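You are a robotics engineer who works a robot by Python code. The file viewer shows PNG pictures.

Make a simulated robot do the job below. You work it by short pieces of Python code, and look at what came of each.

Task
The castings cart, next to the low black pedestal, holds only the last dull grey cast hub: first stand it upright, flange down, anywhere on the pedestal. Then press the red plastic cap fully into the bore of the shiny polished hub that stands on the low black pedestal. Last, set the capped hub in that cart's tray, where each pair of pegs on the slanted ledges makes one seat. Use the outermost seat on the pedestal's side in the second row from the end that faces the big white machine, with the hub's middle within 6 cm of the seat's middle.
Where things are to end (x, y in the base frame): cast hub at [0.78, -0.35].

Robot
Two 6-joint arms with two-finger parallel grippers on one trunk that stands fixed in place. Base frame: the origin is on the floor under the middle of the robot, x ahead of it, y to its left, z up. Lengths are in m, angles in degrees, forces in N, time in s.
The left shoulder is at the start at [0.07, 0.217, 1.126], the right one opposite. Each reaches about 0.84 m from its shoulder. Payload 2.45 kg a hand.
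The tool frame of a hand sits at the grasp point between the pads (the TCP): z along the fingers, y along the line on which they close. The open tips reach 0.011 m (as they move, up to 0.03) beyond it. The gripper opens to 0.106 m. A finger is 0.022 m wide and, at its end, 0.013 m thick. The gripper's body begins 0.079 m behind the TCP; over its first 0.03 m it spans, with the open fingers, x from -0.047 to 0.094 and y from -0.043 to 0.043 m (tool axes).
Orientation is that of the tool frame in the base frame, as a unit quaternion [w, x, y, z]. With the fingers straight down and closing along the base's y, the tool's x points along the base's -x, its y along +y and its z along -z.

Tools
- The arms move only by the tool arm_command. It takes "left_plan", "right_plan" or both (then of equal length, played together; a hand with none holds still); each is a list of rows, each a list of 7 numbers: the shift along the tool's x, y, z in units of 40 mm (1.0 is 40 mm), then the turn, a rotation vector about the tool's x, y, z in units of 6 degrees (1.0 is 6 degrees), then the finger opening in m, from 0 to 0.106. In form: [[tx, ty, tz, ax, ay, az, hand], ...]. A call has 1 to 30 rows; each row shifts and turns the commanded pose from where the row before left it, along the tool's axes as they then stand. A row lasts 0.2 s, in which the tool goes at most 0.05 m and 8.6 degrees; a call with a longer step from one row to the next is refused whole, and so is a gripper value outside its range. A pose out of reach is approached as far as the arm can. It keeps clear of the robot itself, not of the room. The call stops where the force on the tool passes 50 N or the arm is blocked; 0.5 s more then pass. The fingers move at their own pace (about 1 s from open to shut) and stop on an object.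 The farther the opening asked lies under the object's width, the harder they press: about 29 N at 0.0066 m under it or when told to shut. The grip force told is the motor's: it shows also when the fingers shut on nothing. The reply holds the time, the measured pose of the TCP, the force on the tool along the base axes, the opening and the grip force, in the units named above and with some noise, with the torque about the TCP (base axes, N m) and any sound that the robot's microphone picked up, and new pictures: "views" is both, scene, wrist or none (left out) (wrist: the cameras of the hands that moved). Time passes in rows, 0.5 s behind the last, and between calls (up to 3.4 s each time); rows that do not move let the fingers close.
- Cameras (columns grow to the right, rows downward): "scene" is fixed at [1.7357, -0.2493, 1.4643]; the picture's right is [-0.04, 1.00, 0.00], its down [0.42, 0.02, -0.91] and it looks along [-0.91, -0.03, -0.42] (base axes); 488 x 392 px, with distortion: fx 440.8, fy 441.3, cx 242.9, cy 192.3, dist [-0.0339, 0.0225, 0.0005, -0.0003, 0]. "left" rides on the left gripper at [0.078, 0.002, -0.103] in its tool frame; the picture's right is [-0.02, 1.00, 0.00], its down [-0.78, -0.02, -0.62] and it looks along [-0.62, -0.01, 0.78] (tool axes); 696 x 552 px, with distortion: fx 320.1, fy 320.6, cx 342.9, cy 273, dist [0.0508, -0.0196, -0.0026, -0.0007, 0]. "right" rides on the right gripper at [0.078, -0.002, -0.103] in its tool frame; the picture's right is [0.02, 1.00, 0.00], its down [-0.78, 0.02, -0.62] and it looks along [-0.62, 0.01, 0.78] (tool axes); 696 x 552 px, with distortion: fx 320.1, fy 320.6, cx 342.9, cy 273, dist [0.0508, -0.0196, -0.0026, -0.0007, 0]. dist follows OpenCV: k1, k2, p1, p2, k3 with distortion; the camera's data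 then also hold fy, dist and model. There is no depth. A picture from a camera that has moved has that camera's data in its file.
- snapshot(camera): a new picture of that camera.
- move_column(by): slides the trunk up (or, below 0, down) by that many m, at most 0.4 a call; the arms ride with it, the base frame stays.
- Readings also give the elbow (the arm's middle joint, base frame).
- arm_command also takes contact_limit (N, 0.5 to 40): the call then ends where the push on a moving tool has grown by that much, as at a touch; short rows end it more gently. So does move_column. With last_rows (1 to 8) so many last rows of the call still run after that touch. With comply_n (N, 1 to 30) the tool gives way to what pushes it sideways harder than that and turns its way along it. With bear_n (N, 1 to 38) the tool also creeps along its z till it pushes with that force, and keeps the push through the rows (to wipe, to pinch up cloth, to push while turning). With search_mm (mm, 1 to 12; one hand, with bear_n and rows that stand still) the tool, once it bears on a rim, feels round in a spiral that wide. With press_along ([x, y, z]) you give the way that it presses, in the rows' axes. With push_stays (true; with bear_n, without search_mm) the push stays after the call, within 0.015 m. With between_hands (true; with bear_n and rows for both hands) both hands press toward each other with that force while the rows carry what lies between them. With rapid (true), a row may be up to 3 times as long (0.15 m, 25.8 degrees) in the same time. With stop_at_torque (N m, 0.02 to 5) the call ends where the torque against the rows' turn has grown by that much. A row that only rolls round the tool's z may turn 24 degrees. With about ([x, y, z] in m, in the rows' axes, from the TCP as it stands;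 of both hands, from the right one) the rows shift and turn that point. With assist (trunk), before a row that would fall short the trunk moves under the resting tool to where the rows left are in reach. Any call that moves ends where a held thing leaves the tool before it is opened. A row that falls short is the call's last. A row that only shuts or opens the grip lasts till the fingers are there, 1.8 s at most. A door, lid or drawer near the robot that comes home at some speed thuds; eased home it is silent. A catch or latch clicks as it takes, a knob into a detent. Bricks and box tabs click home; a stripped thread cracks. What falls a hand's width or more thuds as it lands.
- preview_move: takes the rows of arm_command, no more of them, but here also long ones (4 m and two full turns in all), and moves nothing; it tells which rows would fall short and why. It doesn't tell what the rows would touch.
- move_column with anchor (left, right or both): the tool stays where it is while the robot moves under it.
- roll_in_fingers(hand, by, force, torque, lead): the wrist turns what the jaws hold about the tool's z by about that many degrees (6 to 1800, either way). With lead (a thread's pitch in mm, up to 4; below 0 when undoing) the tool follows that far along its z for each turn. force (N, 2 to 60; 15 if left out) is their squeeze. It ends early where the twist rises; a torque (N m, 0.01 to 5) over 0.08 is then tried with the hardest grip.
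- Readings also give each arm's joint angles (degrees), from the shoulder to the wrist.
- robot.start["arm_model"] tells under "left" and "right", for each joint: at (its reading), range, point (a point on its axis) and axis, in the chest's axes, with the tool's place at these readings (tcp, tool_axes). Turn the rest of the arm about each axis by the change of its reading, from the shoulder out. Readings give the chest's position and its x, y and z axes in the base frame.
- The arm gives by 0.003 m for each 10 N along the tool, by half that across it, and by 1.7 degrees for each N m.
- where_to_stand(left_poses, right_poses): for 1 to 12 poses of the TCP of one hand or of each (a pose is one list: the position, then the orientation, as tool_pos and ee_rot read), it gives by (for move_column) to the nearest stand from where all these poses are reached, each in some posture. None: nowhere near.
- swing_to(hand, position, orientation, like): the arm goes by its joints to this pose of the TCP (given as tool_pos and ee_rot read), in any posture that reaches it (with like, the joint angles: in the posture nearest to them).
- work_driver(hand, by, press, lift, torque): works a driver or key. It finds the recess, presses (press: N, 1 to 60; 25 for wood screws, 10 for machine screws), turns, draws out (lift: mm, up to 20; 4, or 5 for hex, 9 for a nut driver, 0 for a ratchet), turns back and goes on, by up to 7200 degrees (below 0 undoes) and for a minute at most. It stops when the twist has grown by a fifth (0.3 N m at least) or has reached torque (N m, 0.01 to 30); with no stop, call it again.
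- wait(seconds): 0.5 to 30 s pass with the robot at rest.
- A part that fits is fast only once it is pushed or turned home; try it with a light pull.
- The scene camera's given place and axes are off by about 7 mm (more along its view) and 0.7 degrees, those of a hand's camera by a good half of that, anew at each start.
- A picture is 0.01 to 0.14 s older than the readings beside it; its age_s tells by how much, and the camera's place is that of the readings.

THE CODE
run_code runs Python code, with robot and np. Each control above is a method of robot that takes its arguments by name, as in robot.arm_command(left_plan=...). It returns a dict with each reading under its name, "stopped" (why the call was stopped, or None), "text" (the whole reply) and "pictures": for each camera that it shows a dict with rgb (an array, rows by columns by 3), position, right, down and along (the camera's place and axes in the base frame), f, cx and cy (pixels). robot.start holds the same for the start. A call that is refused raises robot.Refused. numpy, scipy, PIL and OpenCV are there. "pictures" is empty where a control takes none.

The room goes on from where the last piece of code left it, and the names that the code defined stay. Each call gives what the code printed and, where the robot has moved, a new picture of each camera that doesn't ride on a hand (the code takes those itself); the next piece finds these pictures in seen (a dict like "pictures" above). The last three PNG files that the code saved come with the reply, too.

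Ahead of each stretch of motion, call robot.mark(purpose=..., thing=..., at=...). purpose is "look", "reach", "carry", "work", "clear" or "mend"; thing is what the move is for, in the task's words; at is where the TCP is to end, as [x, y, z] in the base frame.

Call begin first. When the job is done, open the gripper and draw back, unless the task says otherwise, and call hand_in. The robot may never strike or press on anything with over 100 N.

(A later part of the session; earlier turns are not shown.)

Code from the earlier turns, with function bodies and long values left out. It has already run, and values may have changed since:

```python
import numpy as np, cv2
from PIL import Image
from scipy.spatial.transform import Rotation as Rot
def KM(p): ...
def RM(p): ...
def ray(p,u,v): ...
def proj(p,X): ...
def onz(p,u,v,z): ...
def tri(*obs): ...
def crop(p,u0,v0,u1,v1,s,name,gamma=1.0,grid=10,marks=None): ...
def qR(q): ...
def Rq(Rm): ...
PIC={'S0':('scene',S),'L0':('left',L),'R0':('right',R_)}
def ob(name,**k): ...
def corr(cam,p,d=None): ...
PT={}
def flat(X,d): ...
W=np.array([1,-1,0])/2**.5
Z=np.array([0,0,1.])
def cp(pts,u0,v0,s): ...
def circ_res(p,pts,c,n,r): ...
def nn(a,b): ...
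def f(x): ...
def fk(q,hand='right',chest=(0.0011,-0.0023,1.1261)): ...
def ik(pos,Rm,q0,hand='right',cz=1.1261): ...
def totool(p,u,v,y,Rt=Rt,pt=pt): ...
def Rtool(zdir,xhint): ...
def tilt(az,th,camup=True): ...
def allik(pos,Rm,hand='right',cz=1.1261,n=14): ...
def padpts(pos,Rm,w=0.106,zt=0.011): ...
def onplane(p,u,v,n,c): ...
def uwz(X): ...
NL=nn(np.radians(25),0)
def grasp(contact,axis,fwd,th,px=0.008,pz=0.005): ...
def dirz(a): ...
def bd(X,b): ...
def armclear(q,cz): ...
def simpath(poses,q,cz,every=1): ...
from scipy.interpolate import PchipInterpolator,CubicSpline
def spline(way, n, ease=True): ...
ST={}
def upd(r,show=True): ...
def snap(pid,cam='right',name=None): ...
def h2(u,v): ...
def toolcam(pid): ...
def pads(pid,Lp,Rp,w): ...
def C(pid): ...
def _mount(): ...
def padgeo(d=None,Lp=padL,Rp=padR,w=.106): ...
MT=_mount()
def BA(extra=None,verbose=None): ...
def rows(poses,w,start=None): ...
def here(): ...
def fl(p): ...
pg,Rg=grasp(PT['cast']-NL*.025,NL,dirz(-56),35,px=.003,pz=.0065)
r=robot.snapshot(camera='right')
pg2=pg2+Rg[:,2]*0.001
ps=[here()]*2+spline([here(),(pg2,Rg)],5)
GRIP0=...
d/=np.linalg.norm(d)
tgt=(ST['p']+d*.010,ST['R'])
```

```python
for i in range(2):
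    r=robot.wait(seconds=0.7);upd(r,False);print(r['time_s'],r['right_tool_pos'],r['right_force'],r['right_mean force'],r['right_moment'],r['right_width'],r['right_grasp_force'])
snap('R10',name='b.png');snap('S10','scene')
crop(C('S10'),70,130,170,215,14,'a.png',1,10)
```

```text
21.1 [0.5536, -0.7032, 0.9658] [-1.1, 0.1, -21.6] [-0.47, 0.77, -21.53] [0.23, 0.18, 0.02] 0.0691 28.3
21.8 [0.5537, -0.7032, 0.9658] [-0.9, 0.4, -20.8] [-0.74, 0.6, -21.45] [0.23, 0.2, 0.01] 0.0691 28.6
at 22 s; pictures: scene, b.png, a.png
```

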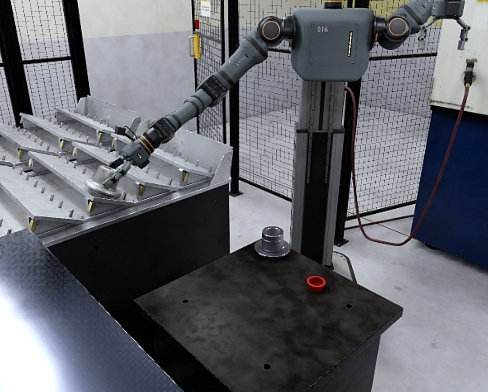

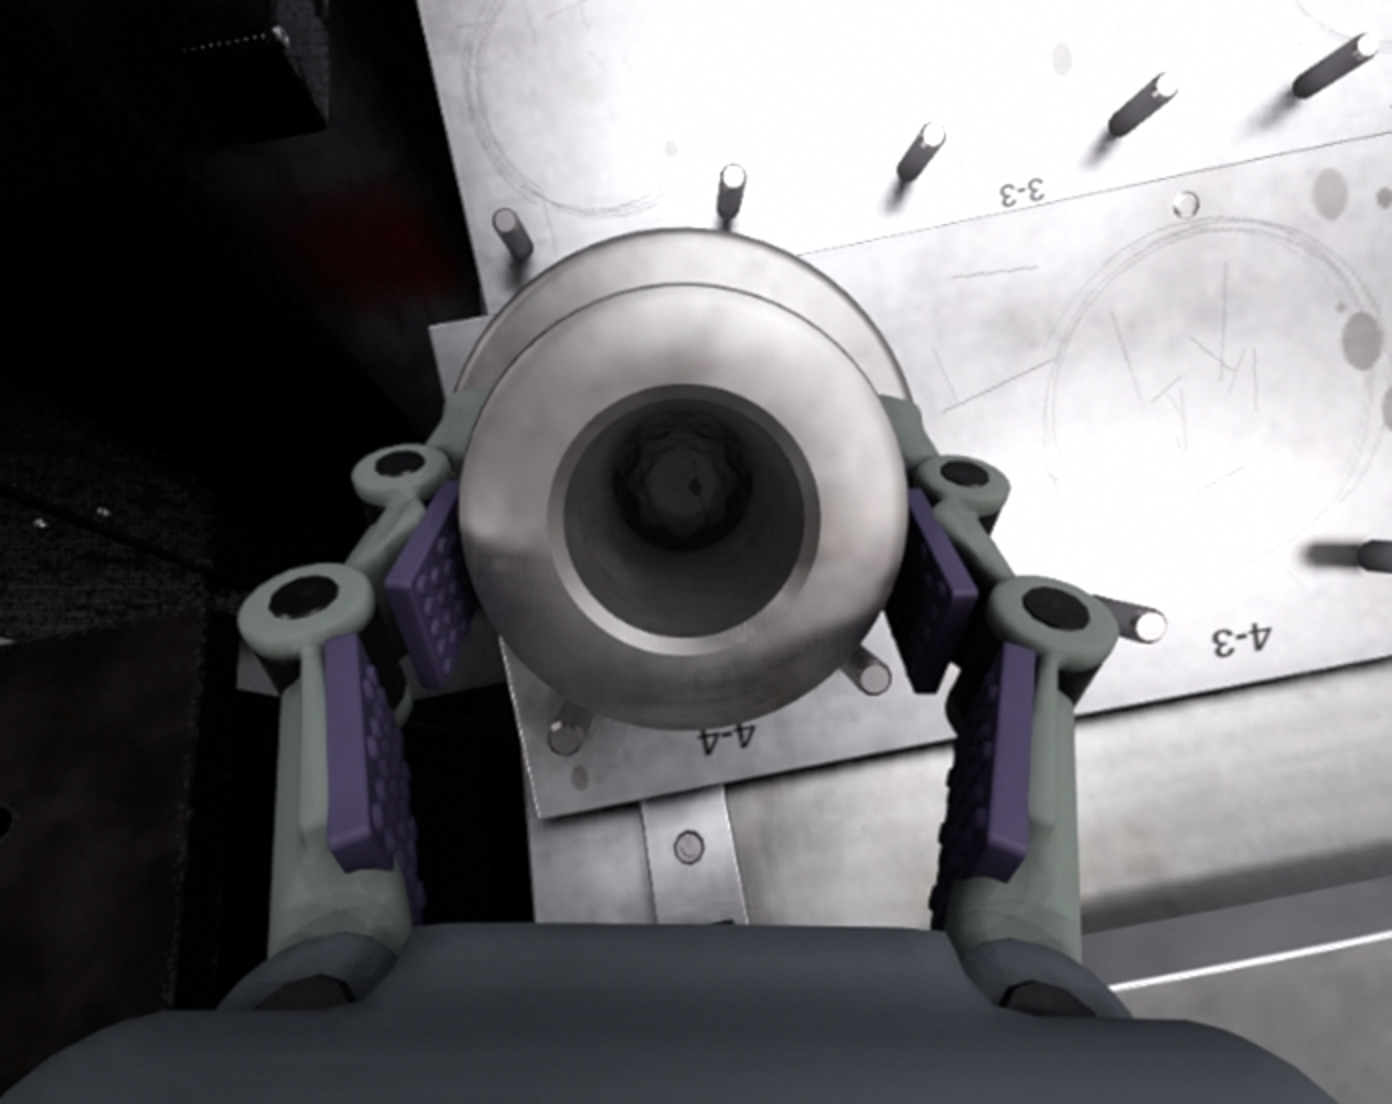

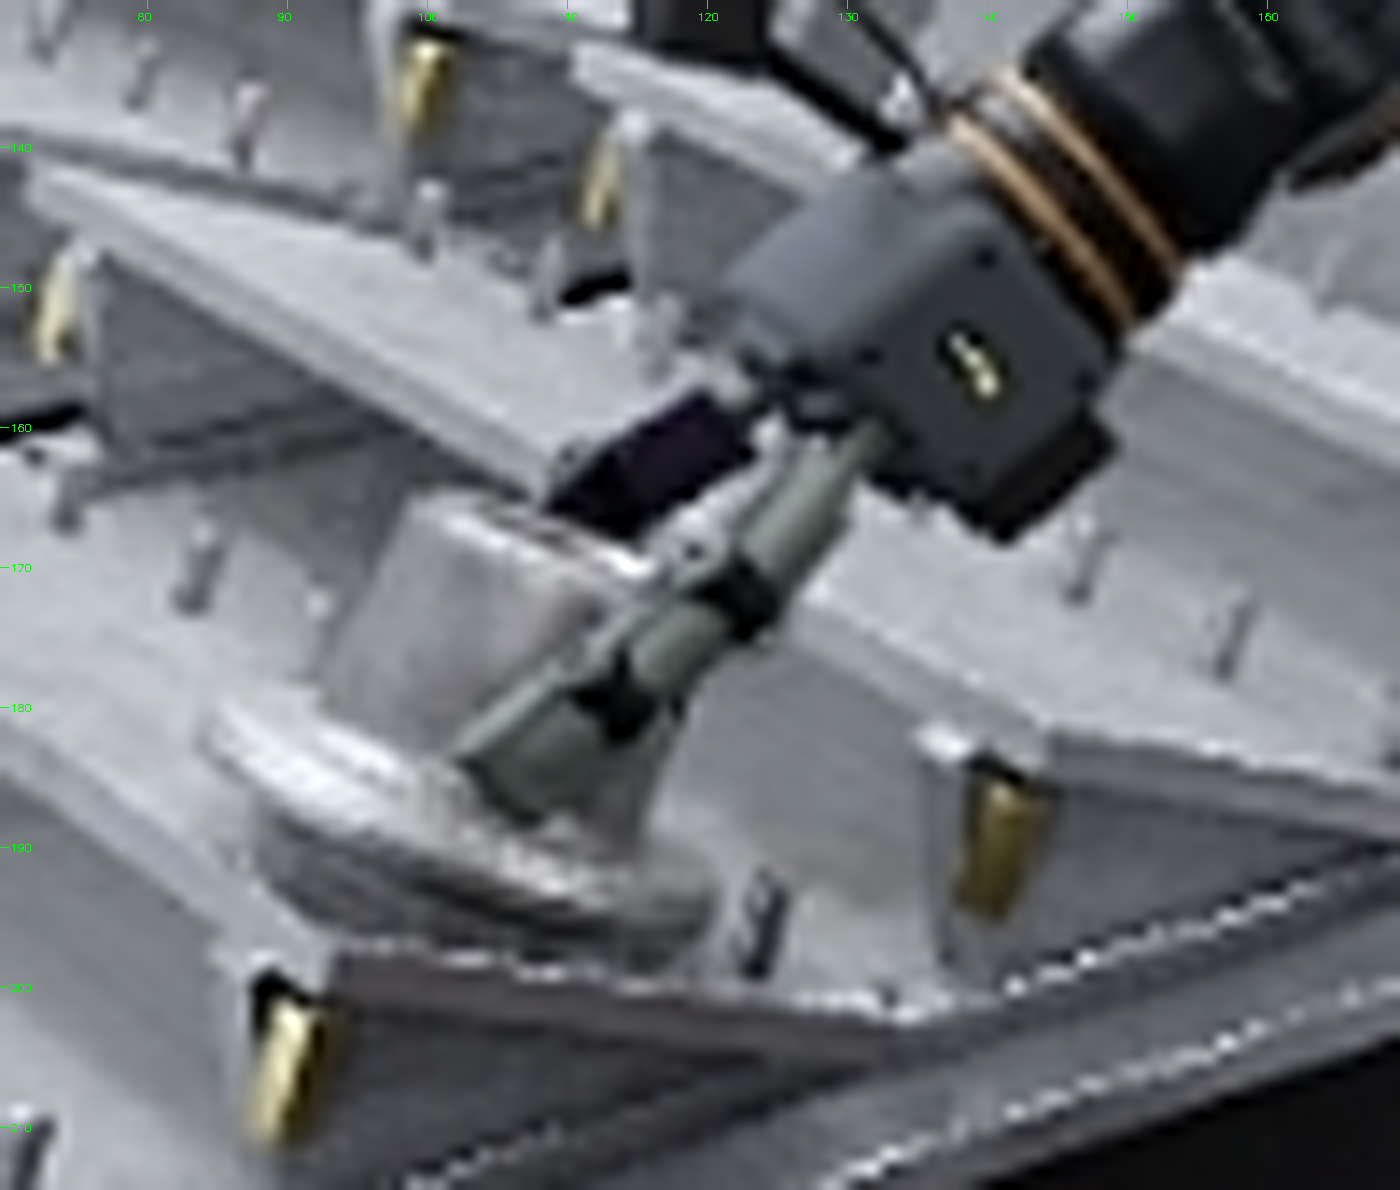

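```python
def gray(pid): return cv2.cvtColor(PIC[pid][1]['rgb'],cv2.COLOR_RGB2GRAY).astype(np.float32)
def blob(pid,u,v,r):
    g=gray(pid)[v-r:v+r+1,u-r:u+r+1];g=cv2.resize(g,None,fx=4,fy=4,interpolation=cv2.INTER_CUBIC)
    c=g.shape[0]//2;th=(np.percentile(g[c-10:c+10,c-20:c+20],30)+np.percentile(g,75))/2
    n,l=cv2.connectedComponents((g<th).astype(np.uint8));m=l==l[c,c];ys,xs=np.nonzero(m)
    return np.round([u-r-.375+xs.mean()/4,v-r-.375+ys.mean()/4,m.sum()/16],2)
for k in ['R3','R4','R5','R7','R8','R9','R10']:
    print(k,[blob(k,*a).tolist() for a in [(150,299,19),(529,303,19),(199,231,13),(483,236,13)]])
ims=[]
for k in ['R3','R4','R7','R10']:
    a=PIC[k][1]['rgb'][170:360,110:570];ims.append(cv2.resize((255*(a/255.)**.7).astype(np.uint8),None,fx=2,fy=2,interpolation=cv2.INTER_CUBIC))
Image.fromarray(np.vstack(ims)).save('a.png')
crop(C('R0'),335,315,435,420,12,'b.png',0.8,10)
```

```text
R3 [[150.44, 298.17, 535.69], [528.33, 304.2, 532.69], [198.74, 231.3, 236.94], [482.42, 236.53, 254.44]]
R4 [[150.4, 298.19, 536.69], [528.39, 304.24, 532.75], [198.72, 231.31, 238.19], [482.46, 236.56, 254.25]]
R5 [[150.74, 298.1, 534.81], [528.13, 304.16, 533.56], [198.87, 231.27, 238.12], [482.26, 236.51, 254.25]]
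R7 [[151.04, 298.03, 534.38], [527.86, 304.07, 535.31], [199.21, 231.22, 237.31], [482.0, 236.44, 257.5]]
R8 [[151.03, 298.01, 533.81], [527.79, 304.07, 533.56], [199.18, 231.21, 237.44], [481.95, 236.44, 257.75]]
R9 [[151.15, 297.98, 534.12], [527.7, 304.06, 534.75], [199.26, 231.21, 239.12], [481.92, 236.44, 256.94]]
R10 [[151.27, 297.95, 533.81], [527.56, 304.02, 533.88], [199.33, 231.19, 238.69], [481.83, 236.42, 255.31]]
at 22 s; pictures: a.png, b.png
```

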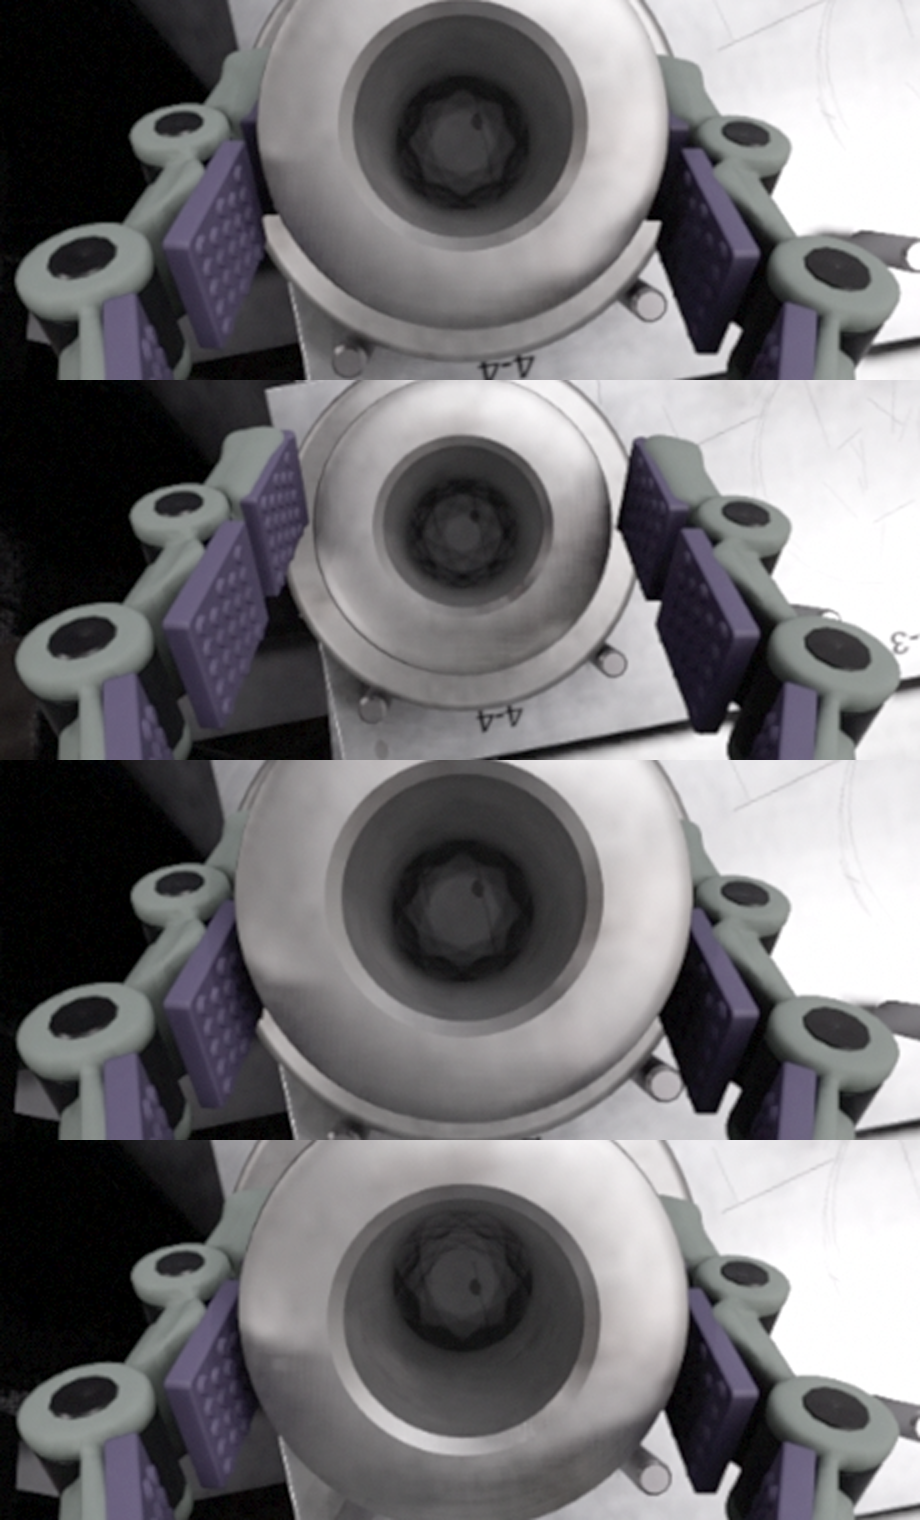

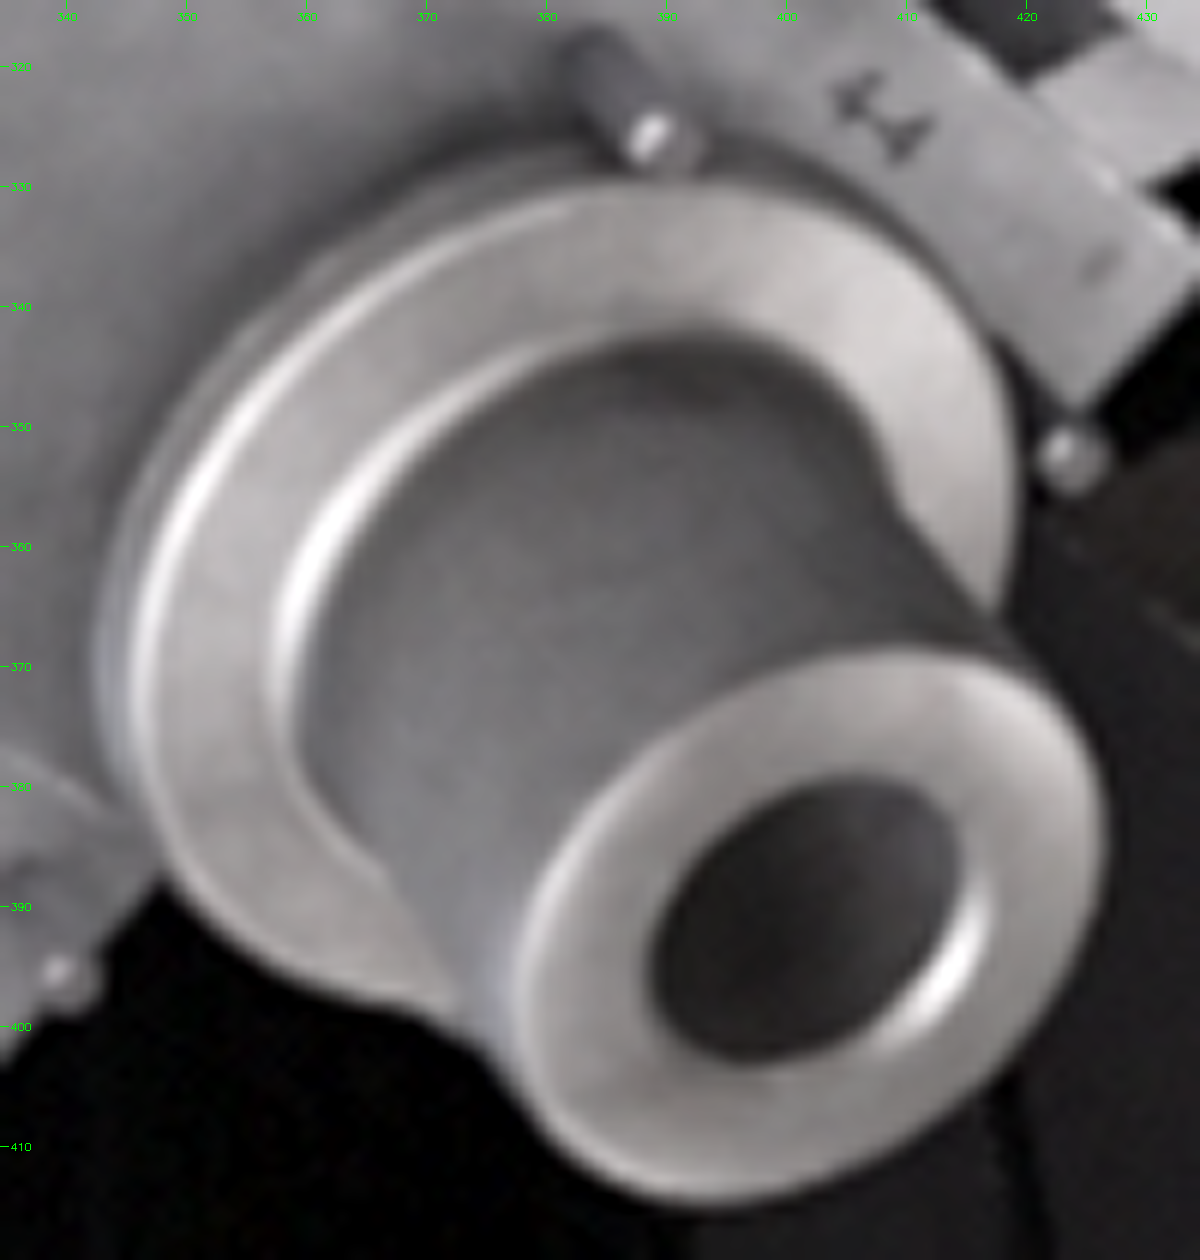

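```python
seeds={'R1':(.106,[(28,345,25),(647,353,25),(116,257,17),(563,264,17)]),'R2':(.0879,[(96,315,22),(581,321,22),(160,240,15),(519,246,15)]),'R6':(.0858,[(104,313,22),(574,319,22),(166,239,15),(514,245,15)])}
for k,w in [('R3',.0686),('R4',.0686),('R5',.0686),('R7',.0691),('R10',.0691)]: seeds[k]=(w,[(150,299,19),(529,303,19),(199,231,13),(483,236,13)])
pc=corr('right',MT)
B={k:[blob(k,*a) for a in v[1]] for k,v in seeds.items()}
for k in B: print(k,[b.tolist() for b in B[k]])
for xk in [.014,.016,.018,.02]:
    print('x',xk)
    for k,(w,_) in seeds.items():
        X=[onplane(pc,b[0],b[1],np.array([1.,0,0]),xk) for b in B[k]]
        print('  ',k,w,'knuckle gap-w %.2f z %.2f | distal gap-w %.2f z %.2f'%((X[1][1]-X[0][1]-w)*1e3,(X[1][2]+X[0][2])*500,(X[3][1]-X[2][1]-w)*1e3,(X[3][2]+X[2][2])*500))
```

```text
R1 [[27.13, 344.43, 893.12], [646.3, 353.15, 860.81], [115.23, 256.21, 344.31], [563.06, 264.02, 361.38]]
R2 [[96.06, 314.64, 655.06], [580.69, 322.03, 645.56], [160.53, 240.26, 273.38], [519.4, 246.79, 331.06]]
R6 [[103.7, 311.94, 634.94], [573.29, 319.13, 626.56], [165.72, 238.8, 266.62], [514.28, 245.08, 292.5]]
R3 [[150.44, 298.17, 535.69], [528.33, 304.2, 532.69], [198.74, 231.3, 236.94], [482.42, 236.53, 254.44]]
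R4 [[150.4, 298.19, 536.69], [528.39, 304.24, 532.75], [198.72, 231.31, 238.19], [482.46, 236.56, 254.25]]
R5 [[150.74, 298.1, 534.81], [528.13, 304.16, 533.56], [198.87, 231.27, 238.12], [482.26, 236.51, 254.25]]
R7 [[151.04, 298.03, 534.38], [527.86, 304.07, 535.31], [199.21, 231.22, 237.31], [482.0, 236.44, 257.5]]
R10 [[151.27, 297.95, 533.81], [527.56, 304.02, 533.88], [199.33, 231.19, 238.69], [481.83, 236.42, 255.31]]
x 0.014
   R1 0.106 knuckle gap-w 27.18 z -55.44 | distal gap-w 25.58 z -23.32
   R2 0.0879 knuckle gap-w 27.37 z -46.55 | distal gap-w 25.78 z -14.41
   R6 0.0858 knuckle gap-w 27.02 z -45.64 | distal gap-w 25.46 z -13.49
   R3 0.0686 knuckle gap-w 27.23 z -40.68 | distal gap-w 25.65 z -8.55
   R4 0.0686 knuckle gap-w 27.25 z -40.69 | distal gap-w 25.66 z -8.56
   R5 0.0686 knuckle gap-w 27.13 z -40.66 | distal gap-w 25.56 z -8.53
   R7 0.0691 knuckle gap-w 26.51 z -40.63 | distal gap-w 24.89 z -8.49
   R10 0.0691 knuckle gap-w 26.40 z -40.61 | distal gap-w 24.81 z -8.48
x 0.016
   R1 0.106 knuckle gap-w 22.52 z -57.02 | distal gap-w 20.98 z -26.02
   R2 0.0879 knuckle gap-w 23.34 z -48.43 | distal gap-w 21.81 z -17.42
   R6 0.0858 knuckle gap-w 23.08 z -47.55 | distal gap-w 21.57 z -16.52
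   R3 0.0686 knuckle gap-w 23.88 z -42.77 | distal gap-w 22.35 z -11.76
   R4 0.0686 knuckle gap-w 23.90 z -42.78 | distal gap-w 22.36 z -11.77
   R5 0.0686 knuckle gap-w 23.78 z -42.75 | distal gap-w 22.27 z -11.75
   R7 0.0691 knuckle gap-w 23.17 z -42.72 | distal gap-w 21.61 z -11.71
   R10 0.0691 knuckle gap-w 23.06 z -42.70 | distal gap-w 21.52 z -11.69
x 0.018
   R1 0.106 knuckle gap-w 17.86 z -58.59 | distal gap-w 16.38 z -28.71
   R2 0.0879 knuckle gap-w 19.31 z -50.32 | distal gap-w 17.83 z -20.43
   R6 0.0858 knuckle gap-w 19.13 z -49.47 | distal gap-w 17.67 z -19.56
   R3 0.0686 knuckle gap-w 20.53 z -44.86 | distal gap-w 19.05 z -14.97
   R4 0.0686 knuckle gap-w 20.54 z -44.87 | distal gap-w 19.07 z -14.98
   R5 0.0686 knuckle gap-w 20.43 z -44.84 | distal gap-w 18.98 z -14.96
   R7 0.0691 knuckle gap-w 19.83 z -44.81 | distal gap-w 18.32 z -14.92
   R10 0.0691 knuckle gap-w 19.72 z -44.79 | distal gap-w 18.24 z -14.91
x 0.02
   R1 0.106 knuckle gap-w 13.20 z -60.16 | distal gap-w 11.78 z -31.41
   R2 0.0879 knuckle gap-w 15.28 z -52.20 | distal gap-w 13.85 z -23.43
   R6 0.0858 knuckle gap-w 15.19 z -51.38 | distal gap-w 13.78 z -22.60
   R3 0.0686 knuckle gap-w 17.18 z -46.95 | distal gap-w 15.76 z -18.19
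   R4 0.0686 knuckle gap-w 17.19 z -46.96 | distal gap-w 15.77 z -18.20
   R5 0.0686 knuckle gap-w 17.08 z -46.93 | distal gap-w 15.68 z -18.17
   R7 0.0691 knuckle gap-w 16.48 z -46.90 | distal gap-w 15.03 z -18.14
   R10 0.0691 knuckle gap-w 16.38 z -46.88 | distal gap-w 14.96 z -18.12
at 22 s; pictures: none, as the robot has not moved
```

```python
robot.mark(purpose='mend',thing='dull grey cast hub',at=fl(GRIP0[0]+NL*.02))
back=-(Z*.005+d*.010)
tgt=(ST['p']+back,ST['R'])
upd(robot.arm_command(right_plan=rows(spline([here(),tgt],5),0.0)))
print(ST['p']-GRIP0[0])
if ST['r']['right_force'][2]>-7:
    tgt=(GRIP0[0]+NL*.020,ST['R'])
    upd(robot.arm_command(right_plan=rows([here()]*2+spline([here(),tgt],4),0.080)))
    print(ST['p']-tgt[0])
snap('R11',name='b.png')
```

```text
time_s: 23.1
right_tool_pos: [0.552, -0.7011, 0.9595]
right_ee_rot: [0.203, 0.755, -0.426, 0.455]
right_force: [-3.3, 2.0, -2.0]
right_moment: [0.05, 0.13, -0.16]
right_width: 0.0691
right_grasp_force: 28.7
right_joint angles: [13.5, 43.9, 0.0, 60.6, -7.1, -38.1, -113.2]
right_elbow: [0.1521, -0.4217, 1.1358]
right joints allow a turn about the tool's z of: [280.0, -60.0]
trunk travel left (down, up): [-0.811, 0.129]
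chest position: [0.0009, -0.0001, 1.3381]
[-0.0006  0.0004  0.0018]
time_s: 25.4
right_tool_pos: [0.5457, -0.6949, 0.9742]
right_ee_rot: [0.201, 0.758, -0.424, 0.454]
right_force: [0.0, 0.5, 0.3]
right_moment: [0.05, 0.02, -0.02]
right_width: 0.0803
right_grasp_force: 0.0
right_joint angles: [9.9, 46.5, 0.0, 66.8, -4.1, -42.0, -112.4]
right_elbow: [0.1351, -0.4338, 1.1416]
right joints allow a turn about the tool's z of: [280.0, -60.0]
trunk travel left (down, up): [-0.811, 0.129]
chest position: [0.0022, -0.0005, 1.338]
[-0.00092328  0.00062328 -0.00162616]
at 25 s; pictures: scene, b.png
```

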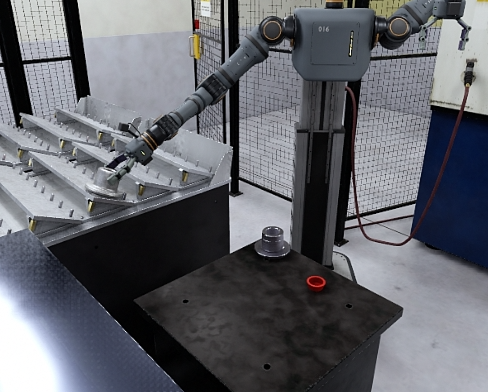

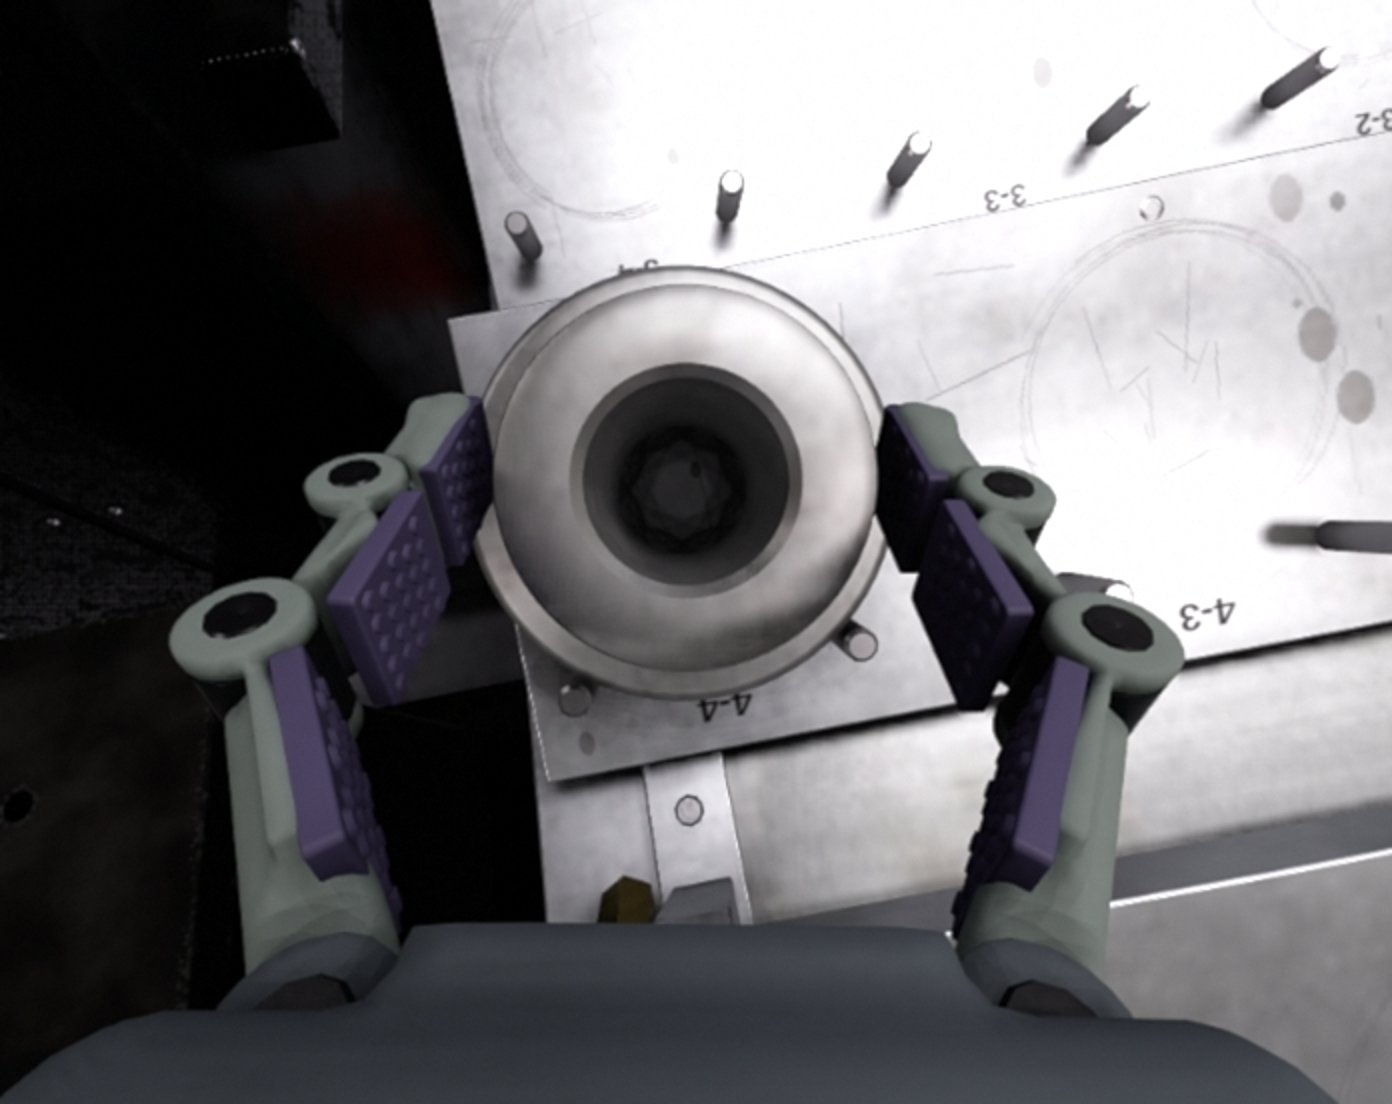

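```python
upd(robot.arm_command(right_plan=[[0,0,0,0,0,0,0.0]]))
snap('R12');GRIP0=here()
BASE=PT['cast']-NL*.073;E=BASE+.056*(W*.9063+Z*.4226)
axr=np.cross(NL,Z);axr/=np.linalg.norm(axr)
def rolled(a,up):
    Rr=Rot.from_rotvec(axr*np.radians(a)).as_matrix();return (E+Rr@(GRIP0[0]-E)+Z*up,Rr@GRIP0[1])
robot.mark(purpose='carry',thing='dull grey cast hub',at=[0.772,-0.345,0.785])
ps=[rolled(a,u) for a,u in [(0,.002),(0,.005),(.5,.007),(1.5,.008),(3,.008),(5,.008),(7,.008),(9,.008),(10.5,.008),(11,.008)]]
upd(robot.arm_command(right_plan=rows(ps,0.0)))
snap('R13',name='b.png');Image.fromarray(PIC['R12'][1]['rgb']).resize((1392,1104),Image.BICUBIC).save('a.png')
```

```text
time_s: 26.5
right_tool_pos: [0.5464, -0.6957, 0.9745]
right_ee_rot: [0.2, 0.756, -0.427, 0.453]
right_force: [-0.9, -1.2, -0.1]
right_mean force: [-0.39, -0.35, 0.11]
right_moment: [0.18, -0.36, 0.47]
right_width: 0.0688
right_grasp_force: 28.9
right_joint angles: [9.7, 46.6, 0.0, 66.9, -3.9, -41.8, -112.0]
right_elbow: [0.1351, -0.4338, 1.1416]
right joints allow a turn about the tool's z of: [280.0, -60.0]
trunk travel left (down, up): [-0.811, 0.129]
chest position: [0.0024, -0.0009, 1.338]
time_s: 28.9
right_tool_pos: [0.5533, -0.703, 0.9894]
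right_ee_rot: [0.177, 0.798, -0.445, 0.366]
right_force: [0.5, 1.8, -21.7]
right_moment: [0.18, 0.15, -0.03]
right_width: 0.0688
right_grasp_force: 28.2
right_joint angles: [17.8, 48.7, 0.0, 63.9, 12.5, -52.4, -129.4]
right_elbow: [0.157, -0.4408, 1.1613]
right joints allow a turn about the tool's z of: [300.0, -40.0]
trunk travel left (down, up): [-0.811, 0.129]
chest position: [0.0055, -0.0055, 1.3367]
at 29 s; pictures: scene, b.png, a.png
```

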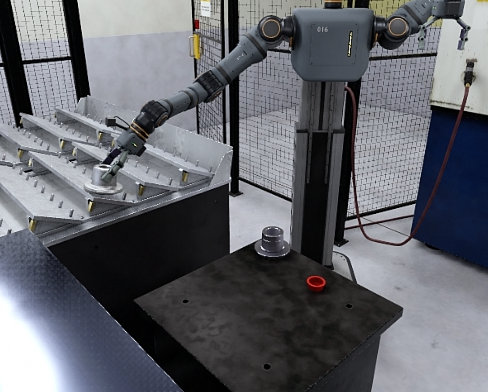

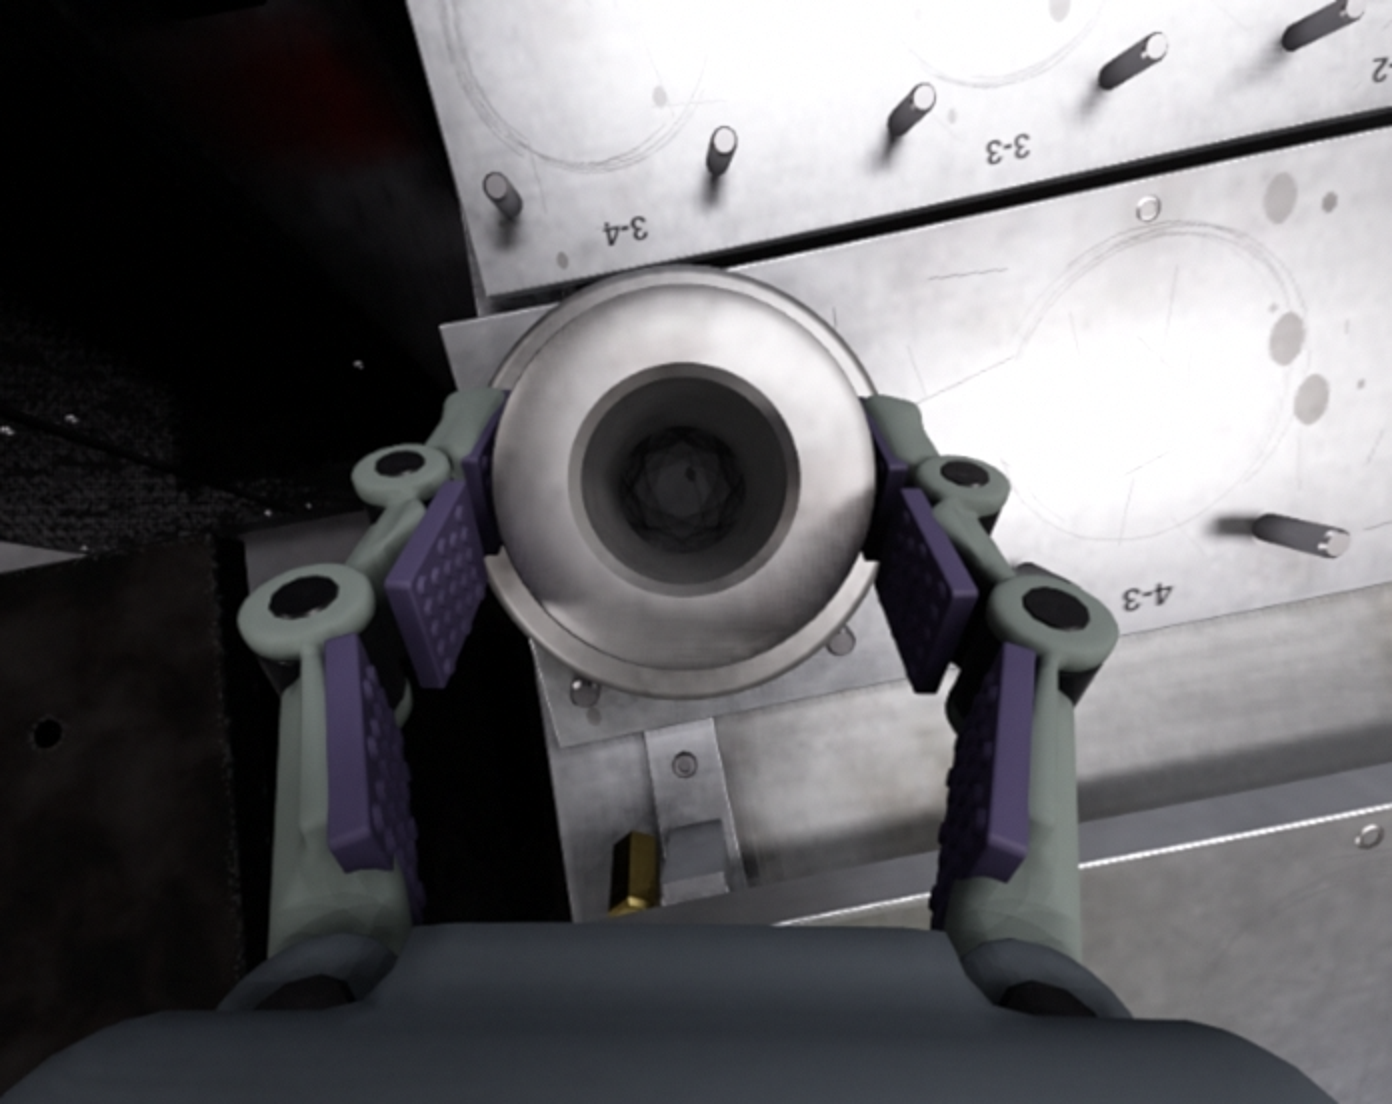

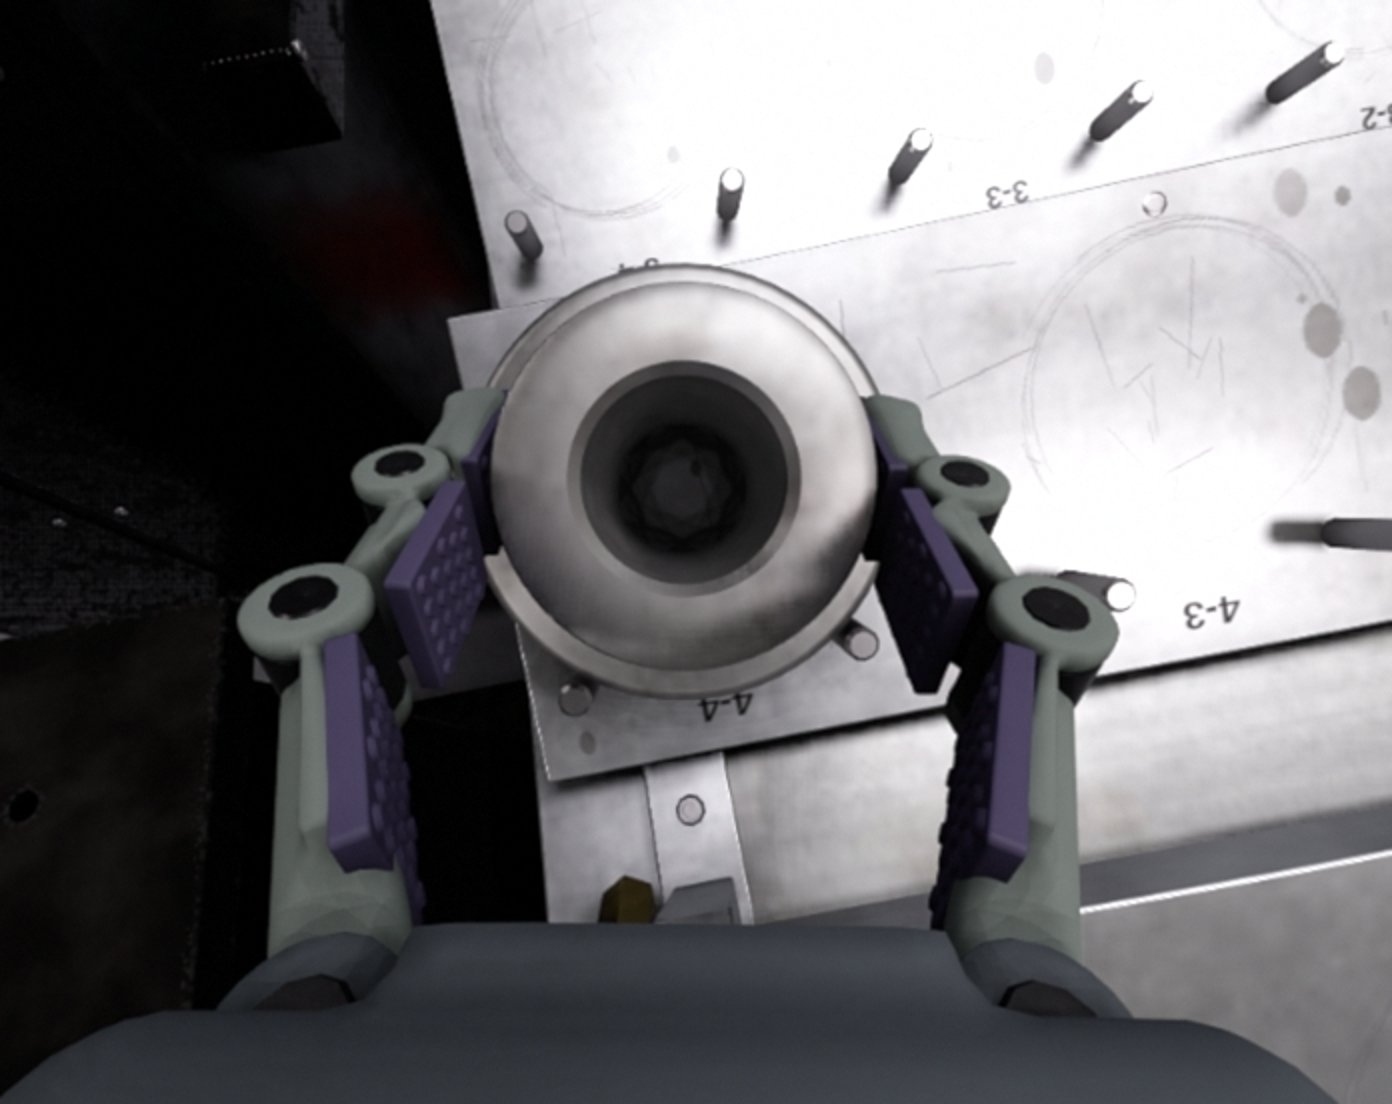

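```python
CMD=rolled(11,.008)
ps=[rolled(a,u) for a,u in [(12,.008),(14,.0085),(16.5,.009),(19,.010),(21.5,.012),(23.5,.016),(24.6,.021),(25,.026),(25,.029),(25,.030)]]
upd(robot.arm_command(right_plan=rows(ps,0.0,start=CMD)));CMD=ps[-1]
print('sag',ST['p']-CMD[0],np.degrees(Rot.from_matrix(ST['R']@CMD[1].T).as_rotvec()))
snap('R14',name='b.png');snap('S14','scene');crop(C('S14'),60,110,170,215,12,'a.png',1,10)
```

```text
time_s: 32.3
right_tool_pos: [0.5602, -0.7096, 1.0356]
right_ee_rot: [0.145, 0.838, -0.456, 0.261]
right_force: [0.1, -0.7, -22.9]
right_moment: [0.08, 0.06, 0.01]
right_width: 0.0688
right_grasp_force: 28.0
right_joint angles: [35.8, 48.3, 0.0, 53.3, 19.5, -68.4, -147.5]
right_elbow: [0.2099, -0.4383, 1.1954]
right joints allow a turn about the tool's z of: [320.0, -20.0]
trunk travel left (down, up): [-0.811, 0.129]
chest position: [0.0058, -0.0057, 1.3367]
sag [-0.00046262  0.00036262  0.00016973] [ 0.01367947  0.01769249 -0.04577068]
at 32 s; pictures: scene, b.png, a.png
```

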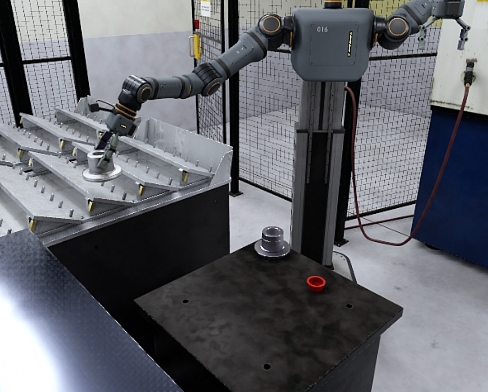

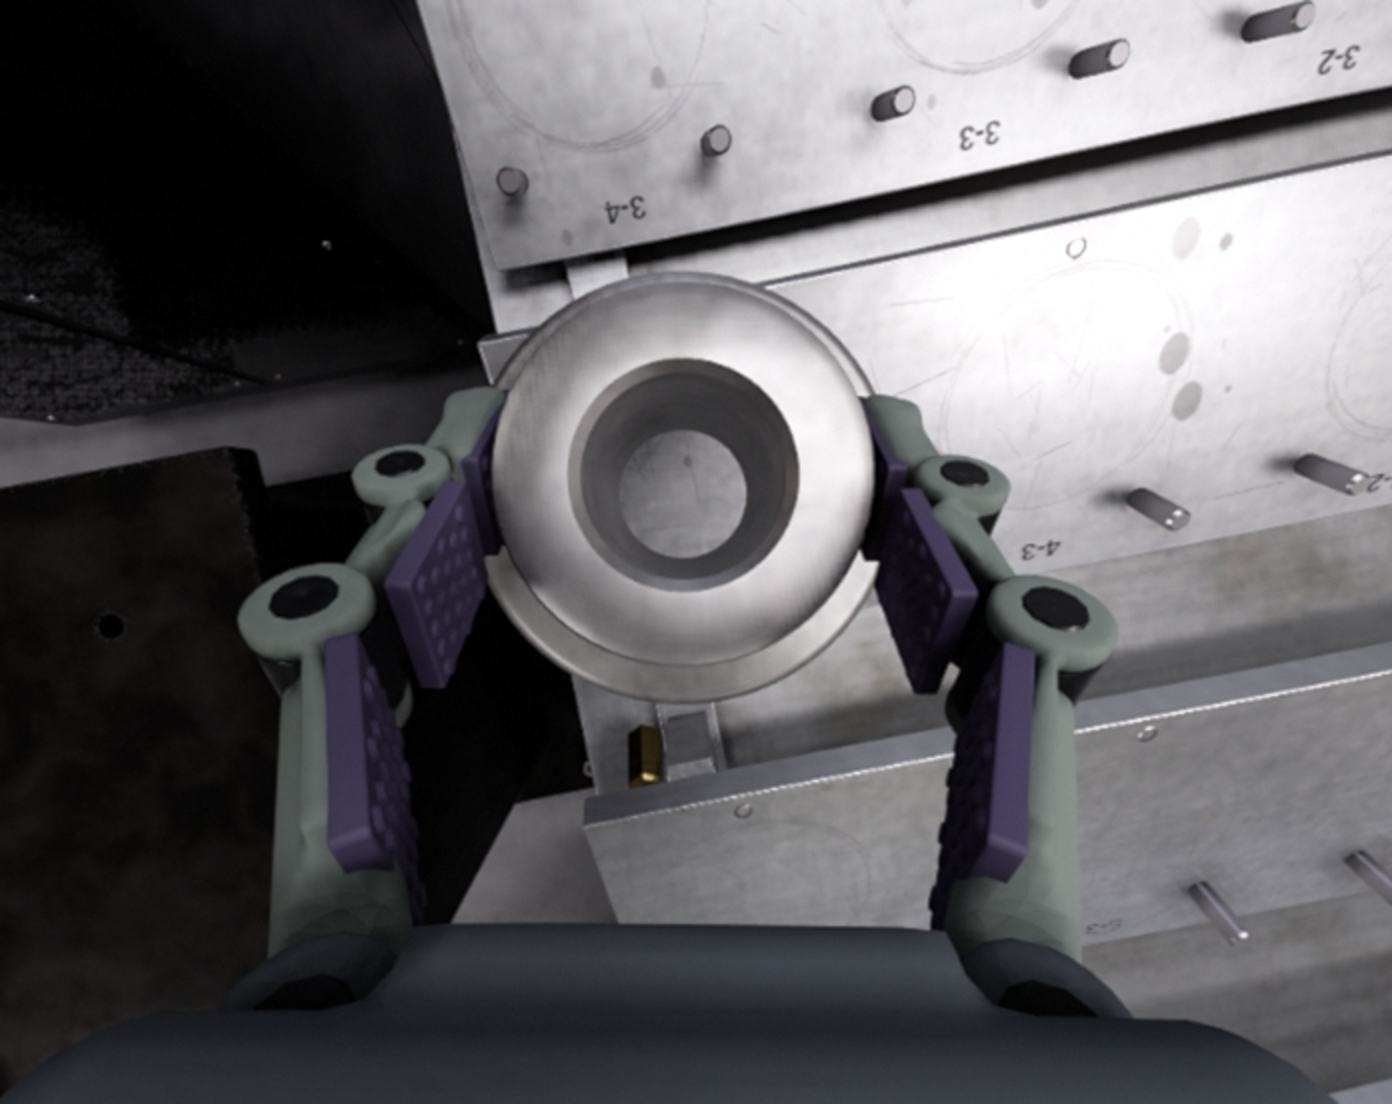

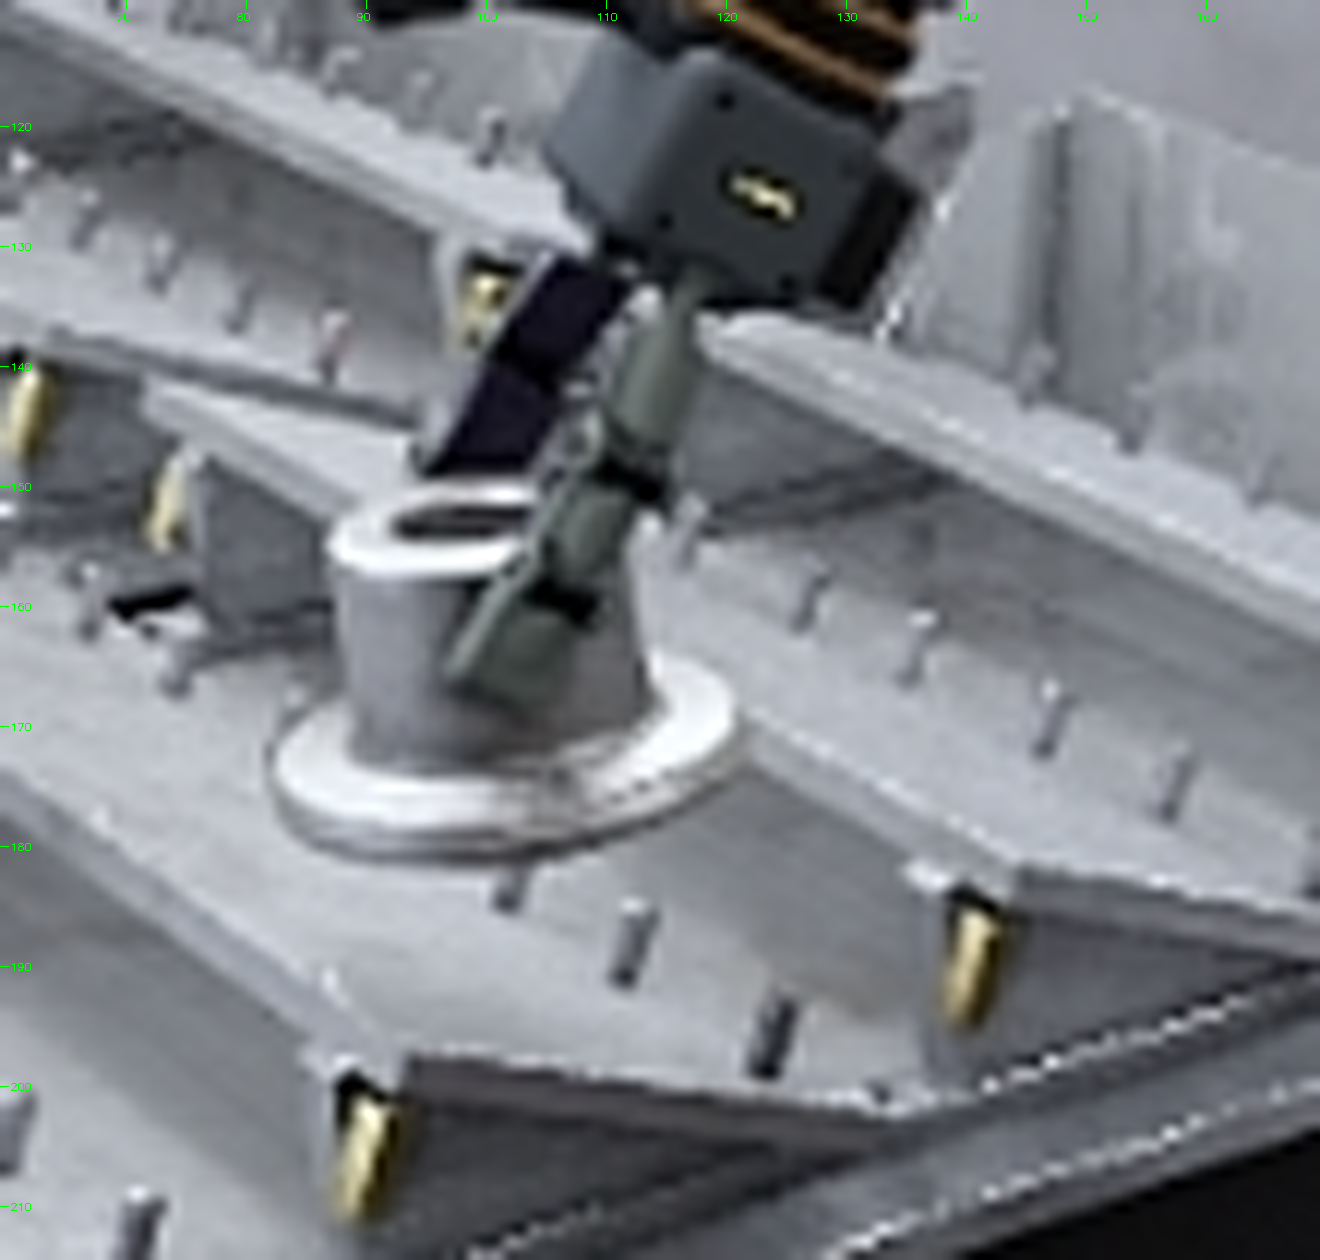

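```python
def smooth(way,n):
    ps=np.array([w[0] for w in way]);R0=way[0][1]
    rv=np.array([Rot.from_matrix(w[1]@R0.T).as_rotvec() for w in way])
    ds=np.hypot(np.linalg.norm(np.diff(ps,axis=0),axis=1)/.05,np.linalg.norm(np.diff(rv,axis=0),axis=1)/np.radians(8.6))
    s=np.r_[0,np.cumsum(ds+1e-6)];s/=s[-1]
    fp=PchipInterpolator(s,ps);fr=PchipInterpolator(s,rv)
    t=np.arange(1,n+1)/n;t=(1-np.cos(np.pi*t))/2
    return [(fp(x),Rot.from_rotvec(fr(x)).as_matrix()@R0) for x in t]
def azel(Rm): z=Rm[:,2];return np.degrees(np.arctan2(z[1],z[0])),np.degrees(np.arccos(-z[2])),np.degrees(np.arcsin(Rm[2,1]))
print(azel(ST['R']))
az0=azel(ST['R'])[0]
Rp=Rot.from_euler('z',-33-az0,degrees=True).as_matrix()@ST['R']
pp=np.array([.78,-.35,ST['p'][2]])-.004*dirz(-33)
ps=smooth([here(),(pp,Rp)],20)
q=simpath(ps,ST['q'],ST['cz'],2)
for cz in [1.2,1.15,1.12,1.095]: print(cz,armclear(q,cz))
plan=rows(ps,0.0);print(robot.preview_move(right_plan=plan)['text'])
```

```text
(np.float64(-57.60754752585825), np.float64(34.75594908167857), np.float64(0.2859852889967695))
0 [ 0.562 -0.707  1.036] [  38.   47.    0.   50.   18.  -67. -149.] 0.0 (np.float64(0.144), 'elbow-wall')
2 [ 0.572 -0.69   1.036] [  38.   45.    0.   52.   17.  -68. -148.] 0.0 (np.float64(0.139), 'elbow-wall')
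4 [ 0.592 -0.657  1.036] [  38.   42.    0.   55.   14.  -70. -148.] 0.0 (np.float64(0.13), 'elbow-wall')
6 [ 0.619 -0.611  1.036] [  39.   37.    0.   58.   10.  -72. -148.] 0.0 (np.float64(0.12), 'elbow-wall')
8 [ 0.651 -0.557  1.036] [  42.   30.    0.   58.    5.  -74. -149.] 0.0 (np.float64(0.114), 'elbow-wall')
10 [ 0.685 -0.5    1.036] [  45.   23.    0.   56.   -1.  -73. -150.] 0.0 (np.float64(0.115), 'elbow-wall')
12 [ 0.718 -0.447  1.036] [  50.   17.    0.   51.   -6.  -71. -150.] 0.0 (np.float64(0.129), 'elbow-wall')
14 [ 0.745 -0.401  1.036] [  55.   11.    0.   43.  -10.  -68. -150.] 0.0 (np.float64(0.156), 'elbow-wall')
16 [ 0.765 -0.368  1.036] [  61.    8.    0.   33.  -13.  -64. -149.] 0.0 (np.float64(0.187), 'elbow-wall')
18 [ 0.775 -0.35   1.036] [  65.    6.    0.   25.  -15.  -60. -148.] 0.0 (np.float64(0.211), 'elbow-wall')
19 [ 0.777 -0.348  1.036] [  66.    6.    0.   23.  -15.  -59. -148.] 0.0 (np.float64(0.215), 'elbow-wall')
1.2 (np.float64(0.099), 'elbow-wall')
1.15 (np.float64(0.067), 'elbow-wall')
1.12 (np.float64(0.054), 'elbow-wall')
1.095 (np.float64(0.048), 'elbow-wall')
every row is in reach
at 32 s; pictures: scene
```

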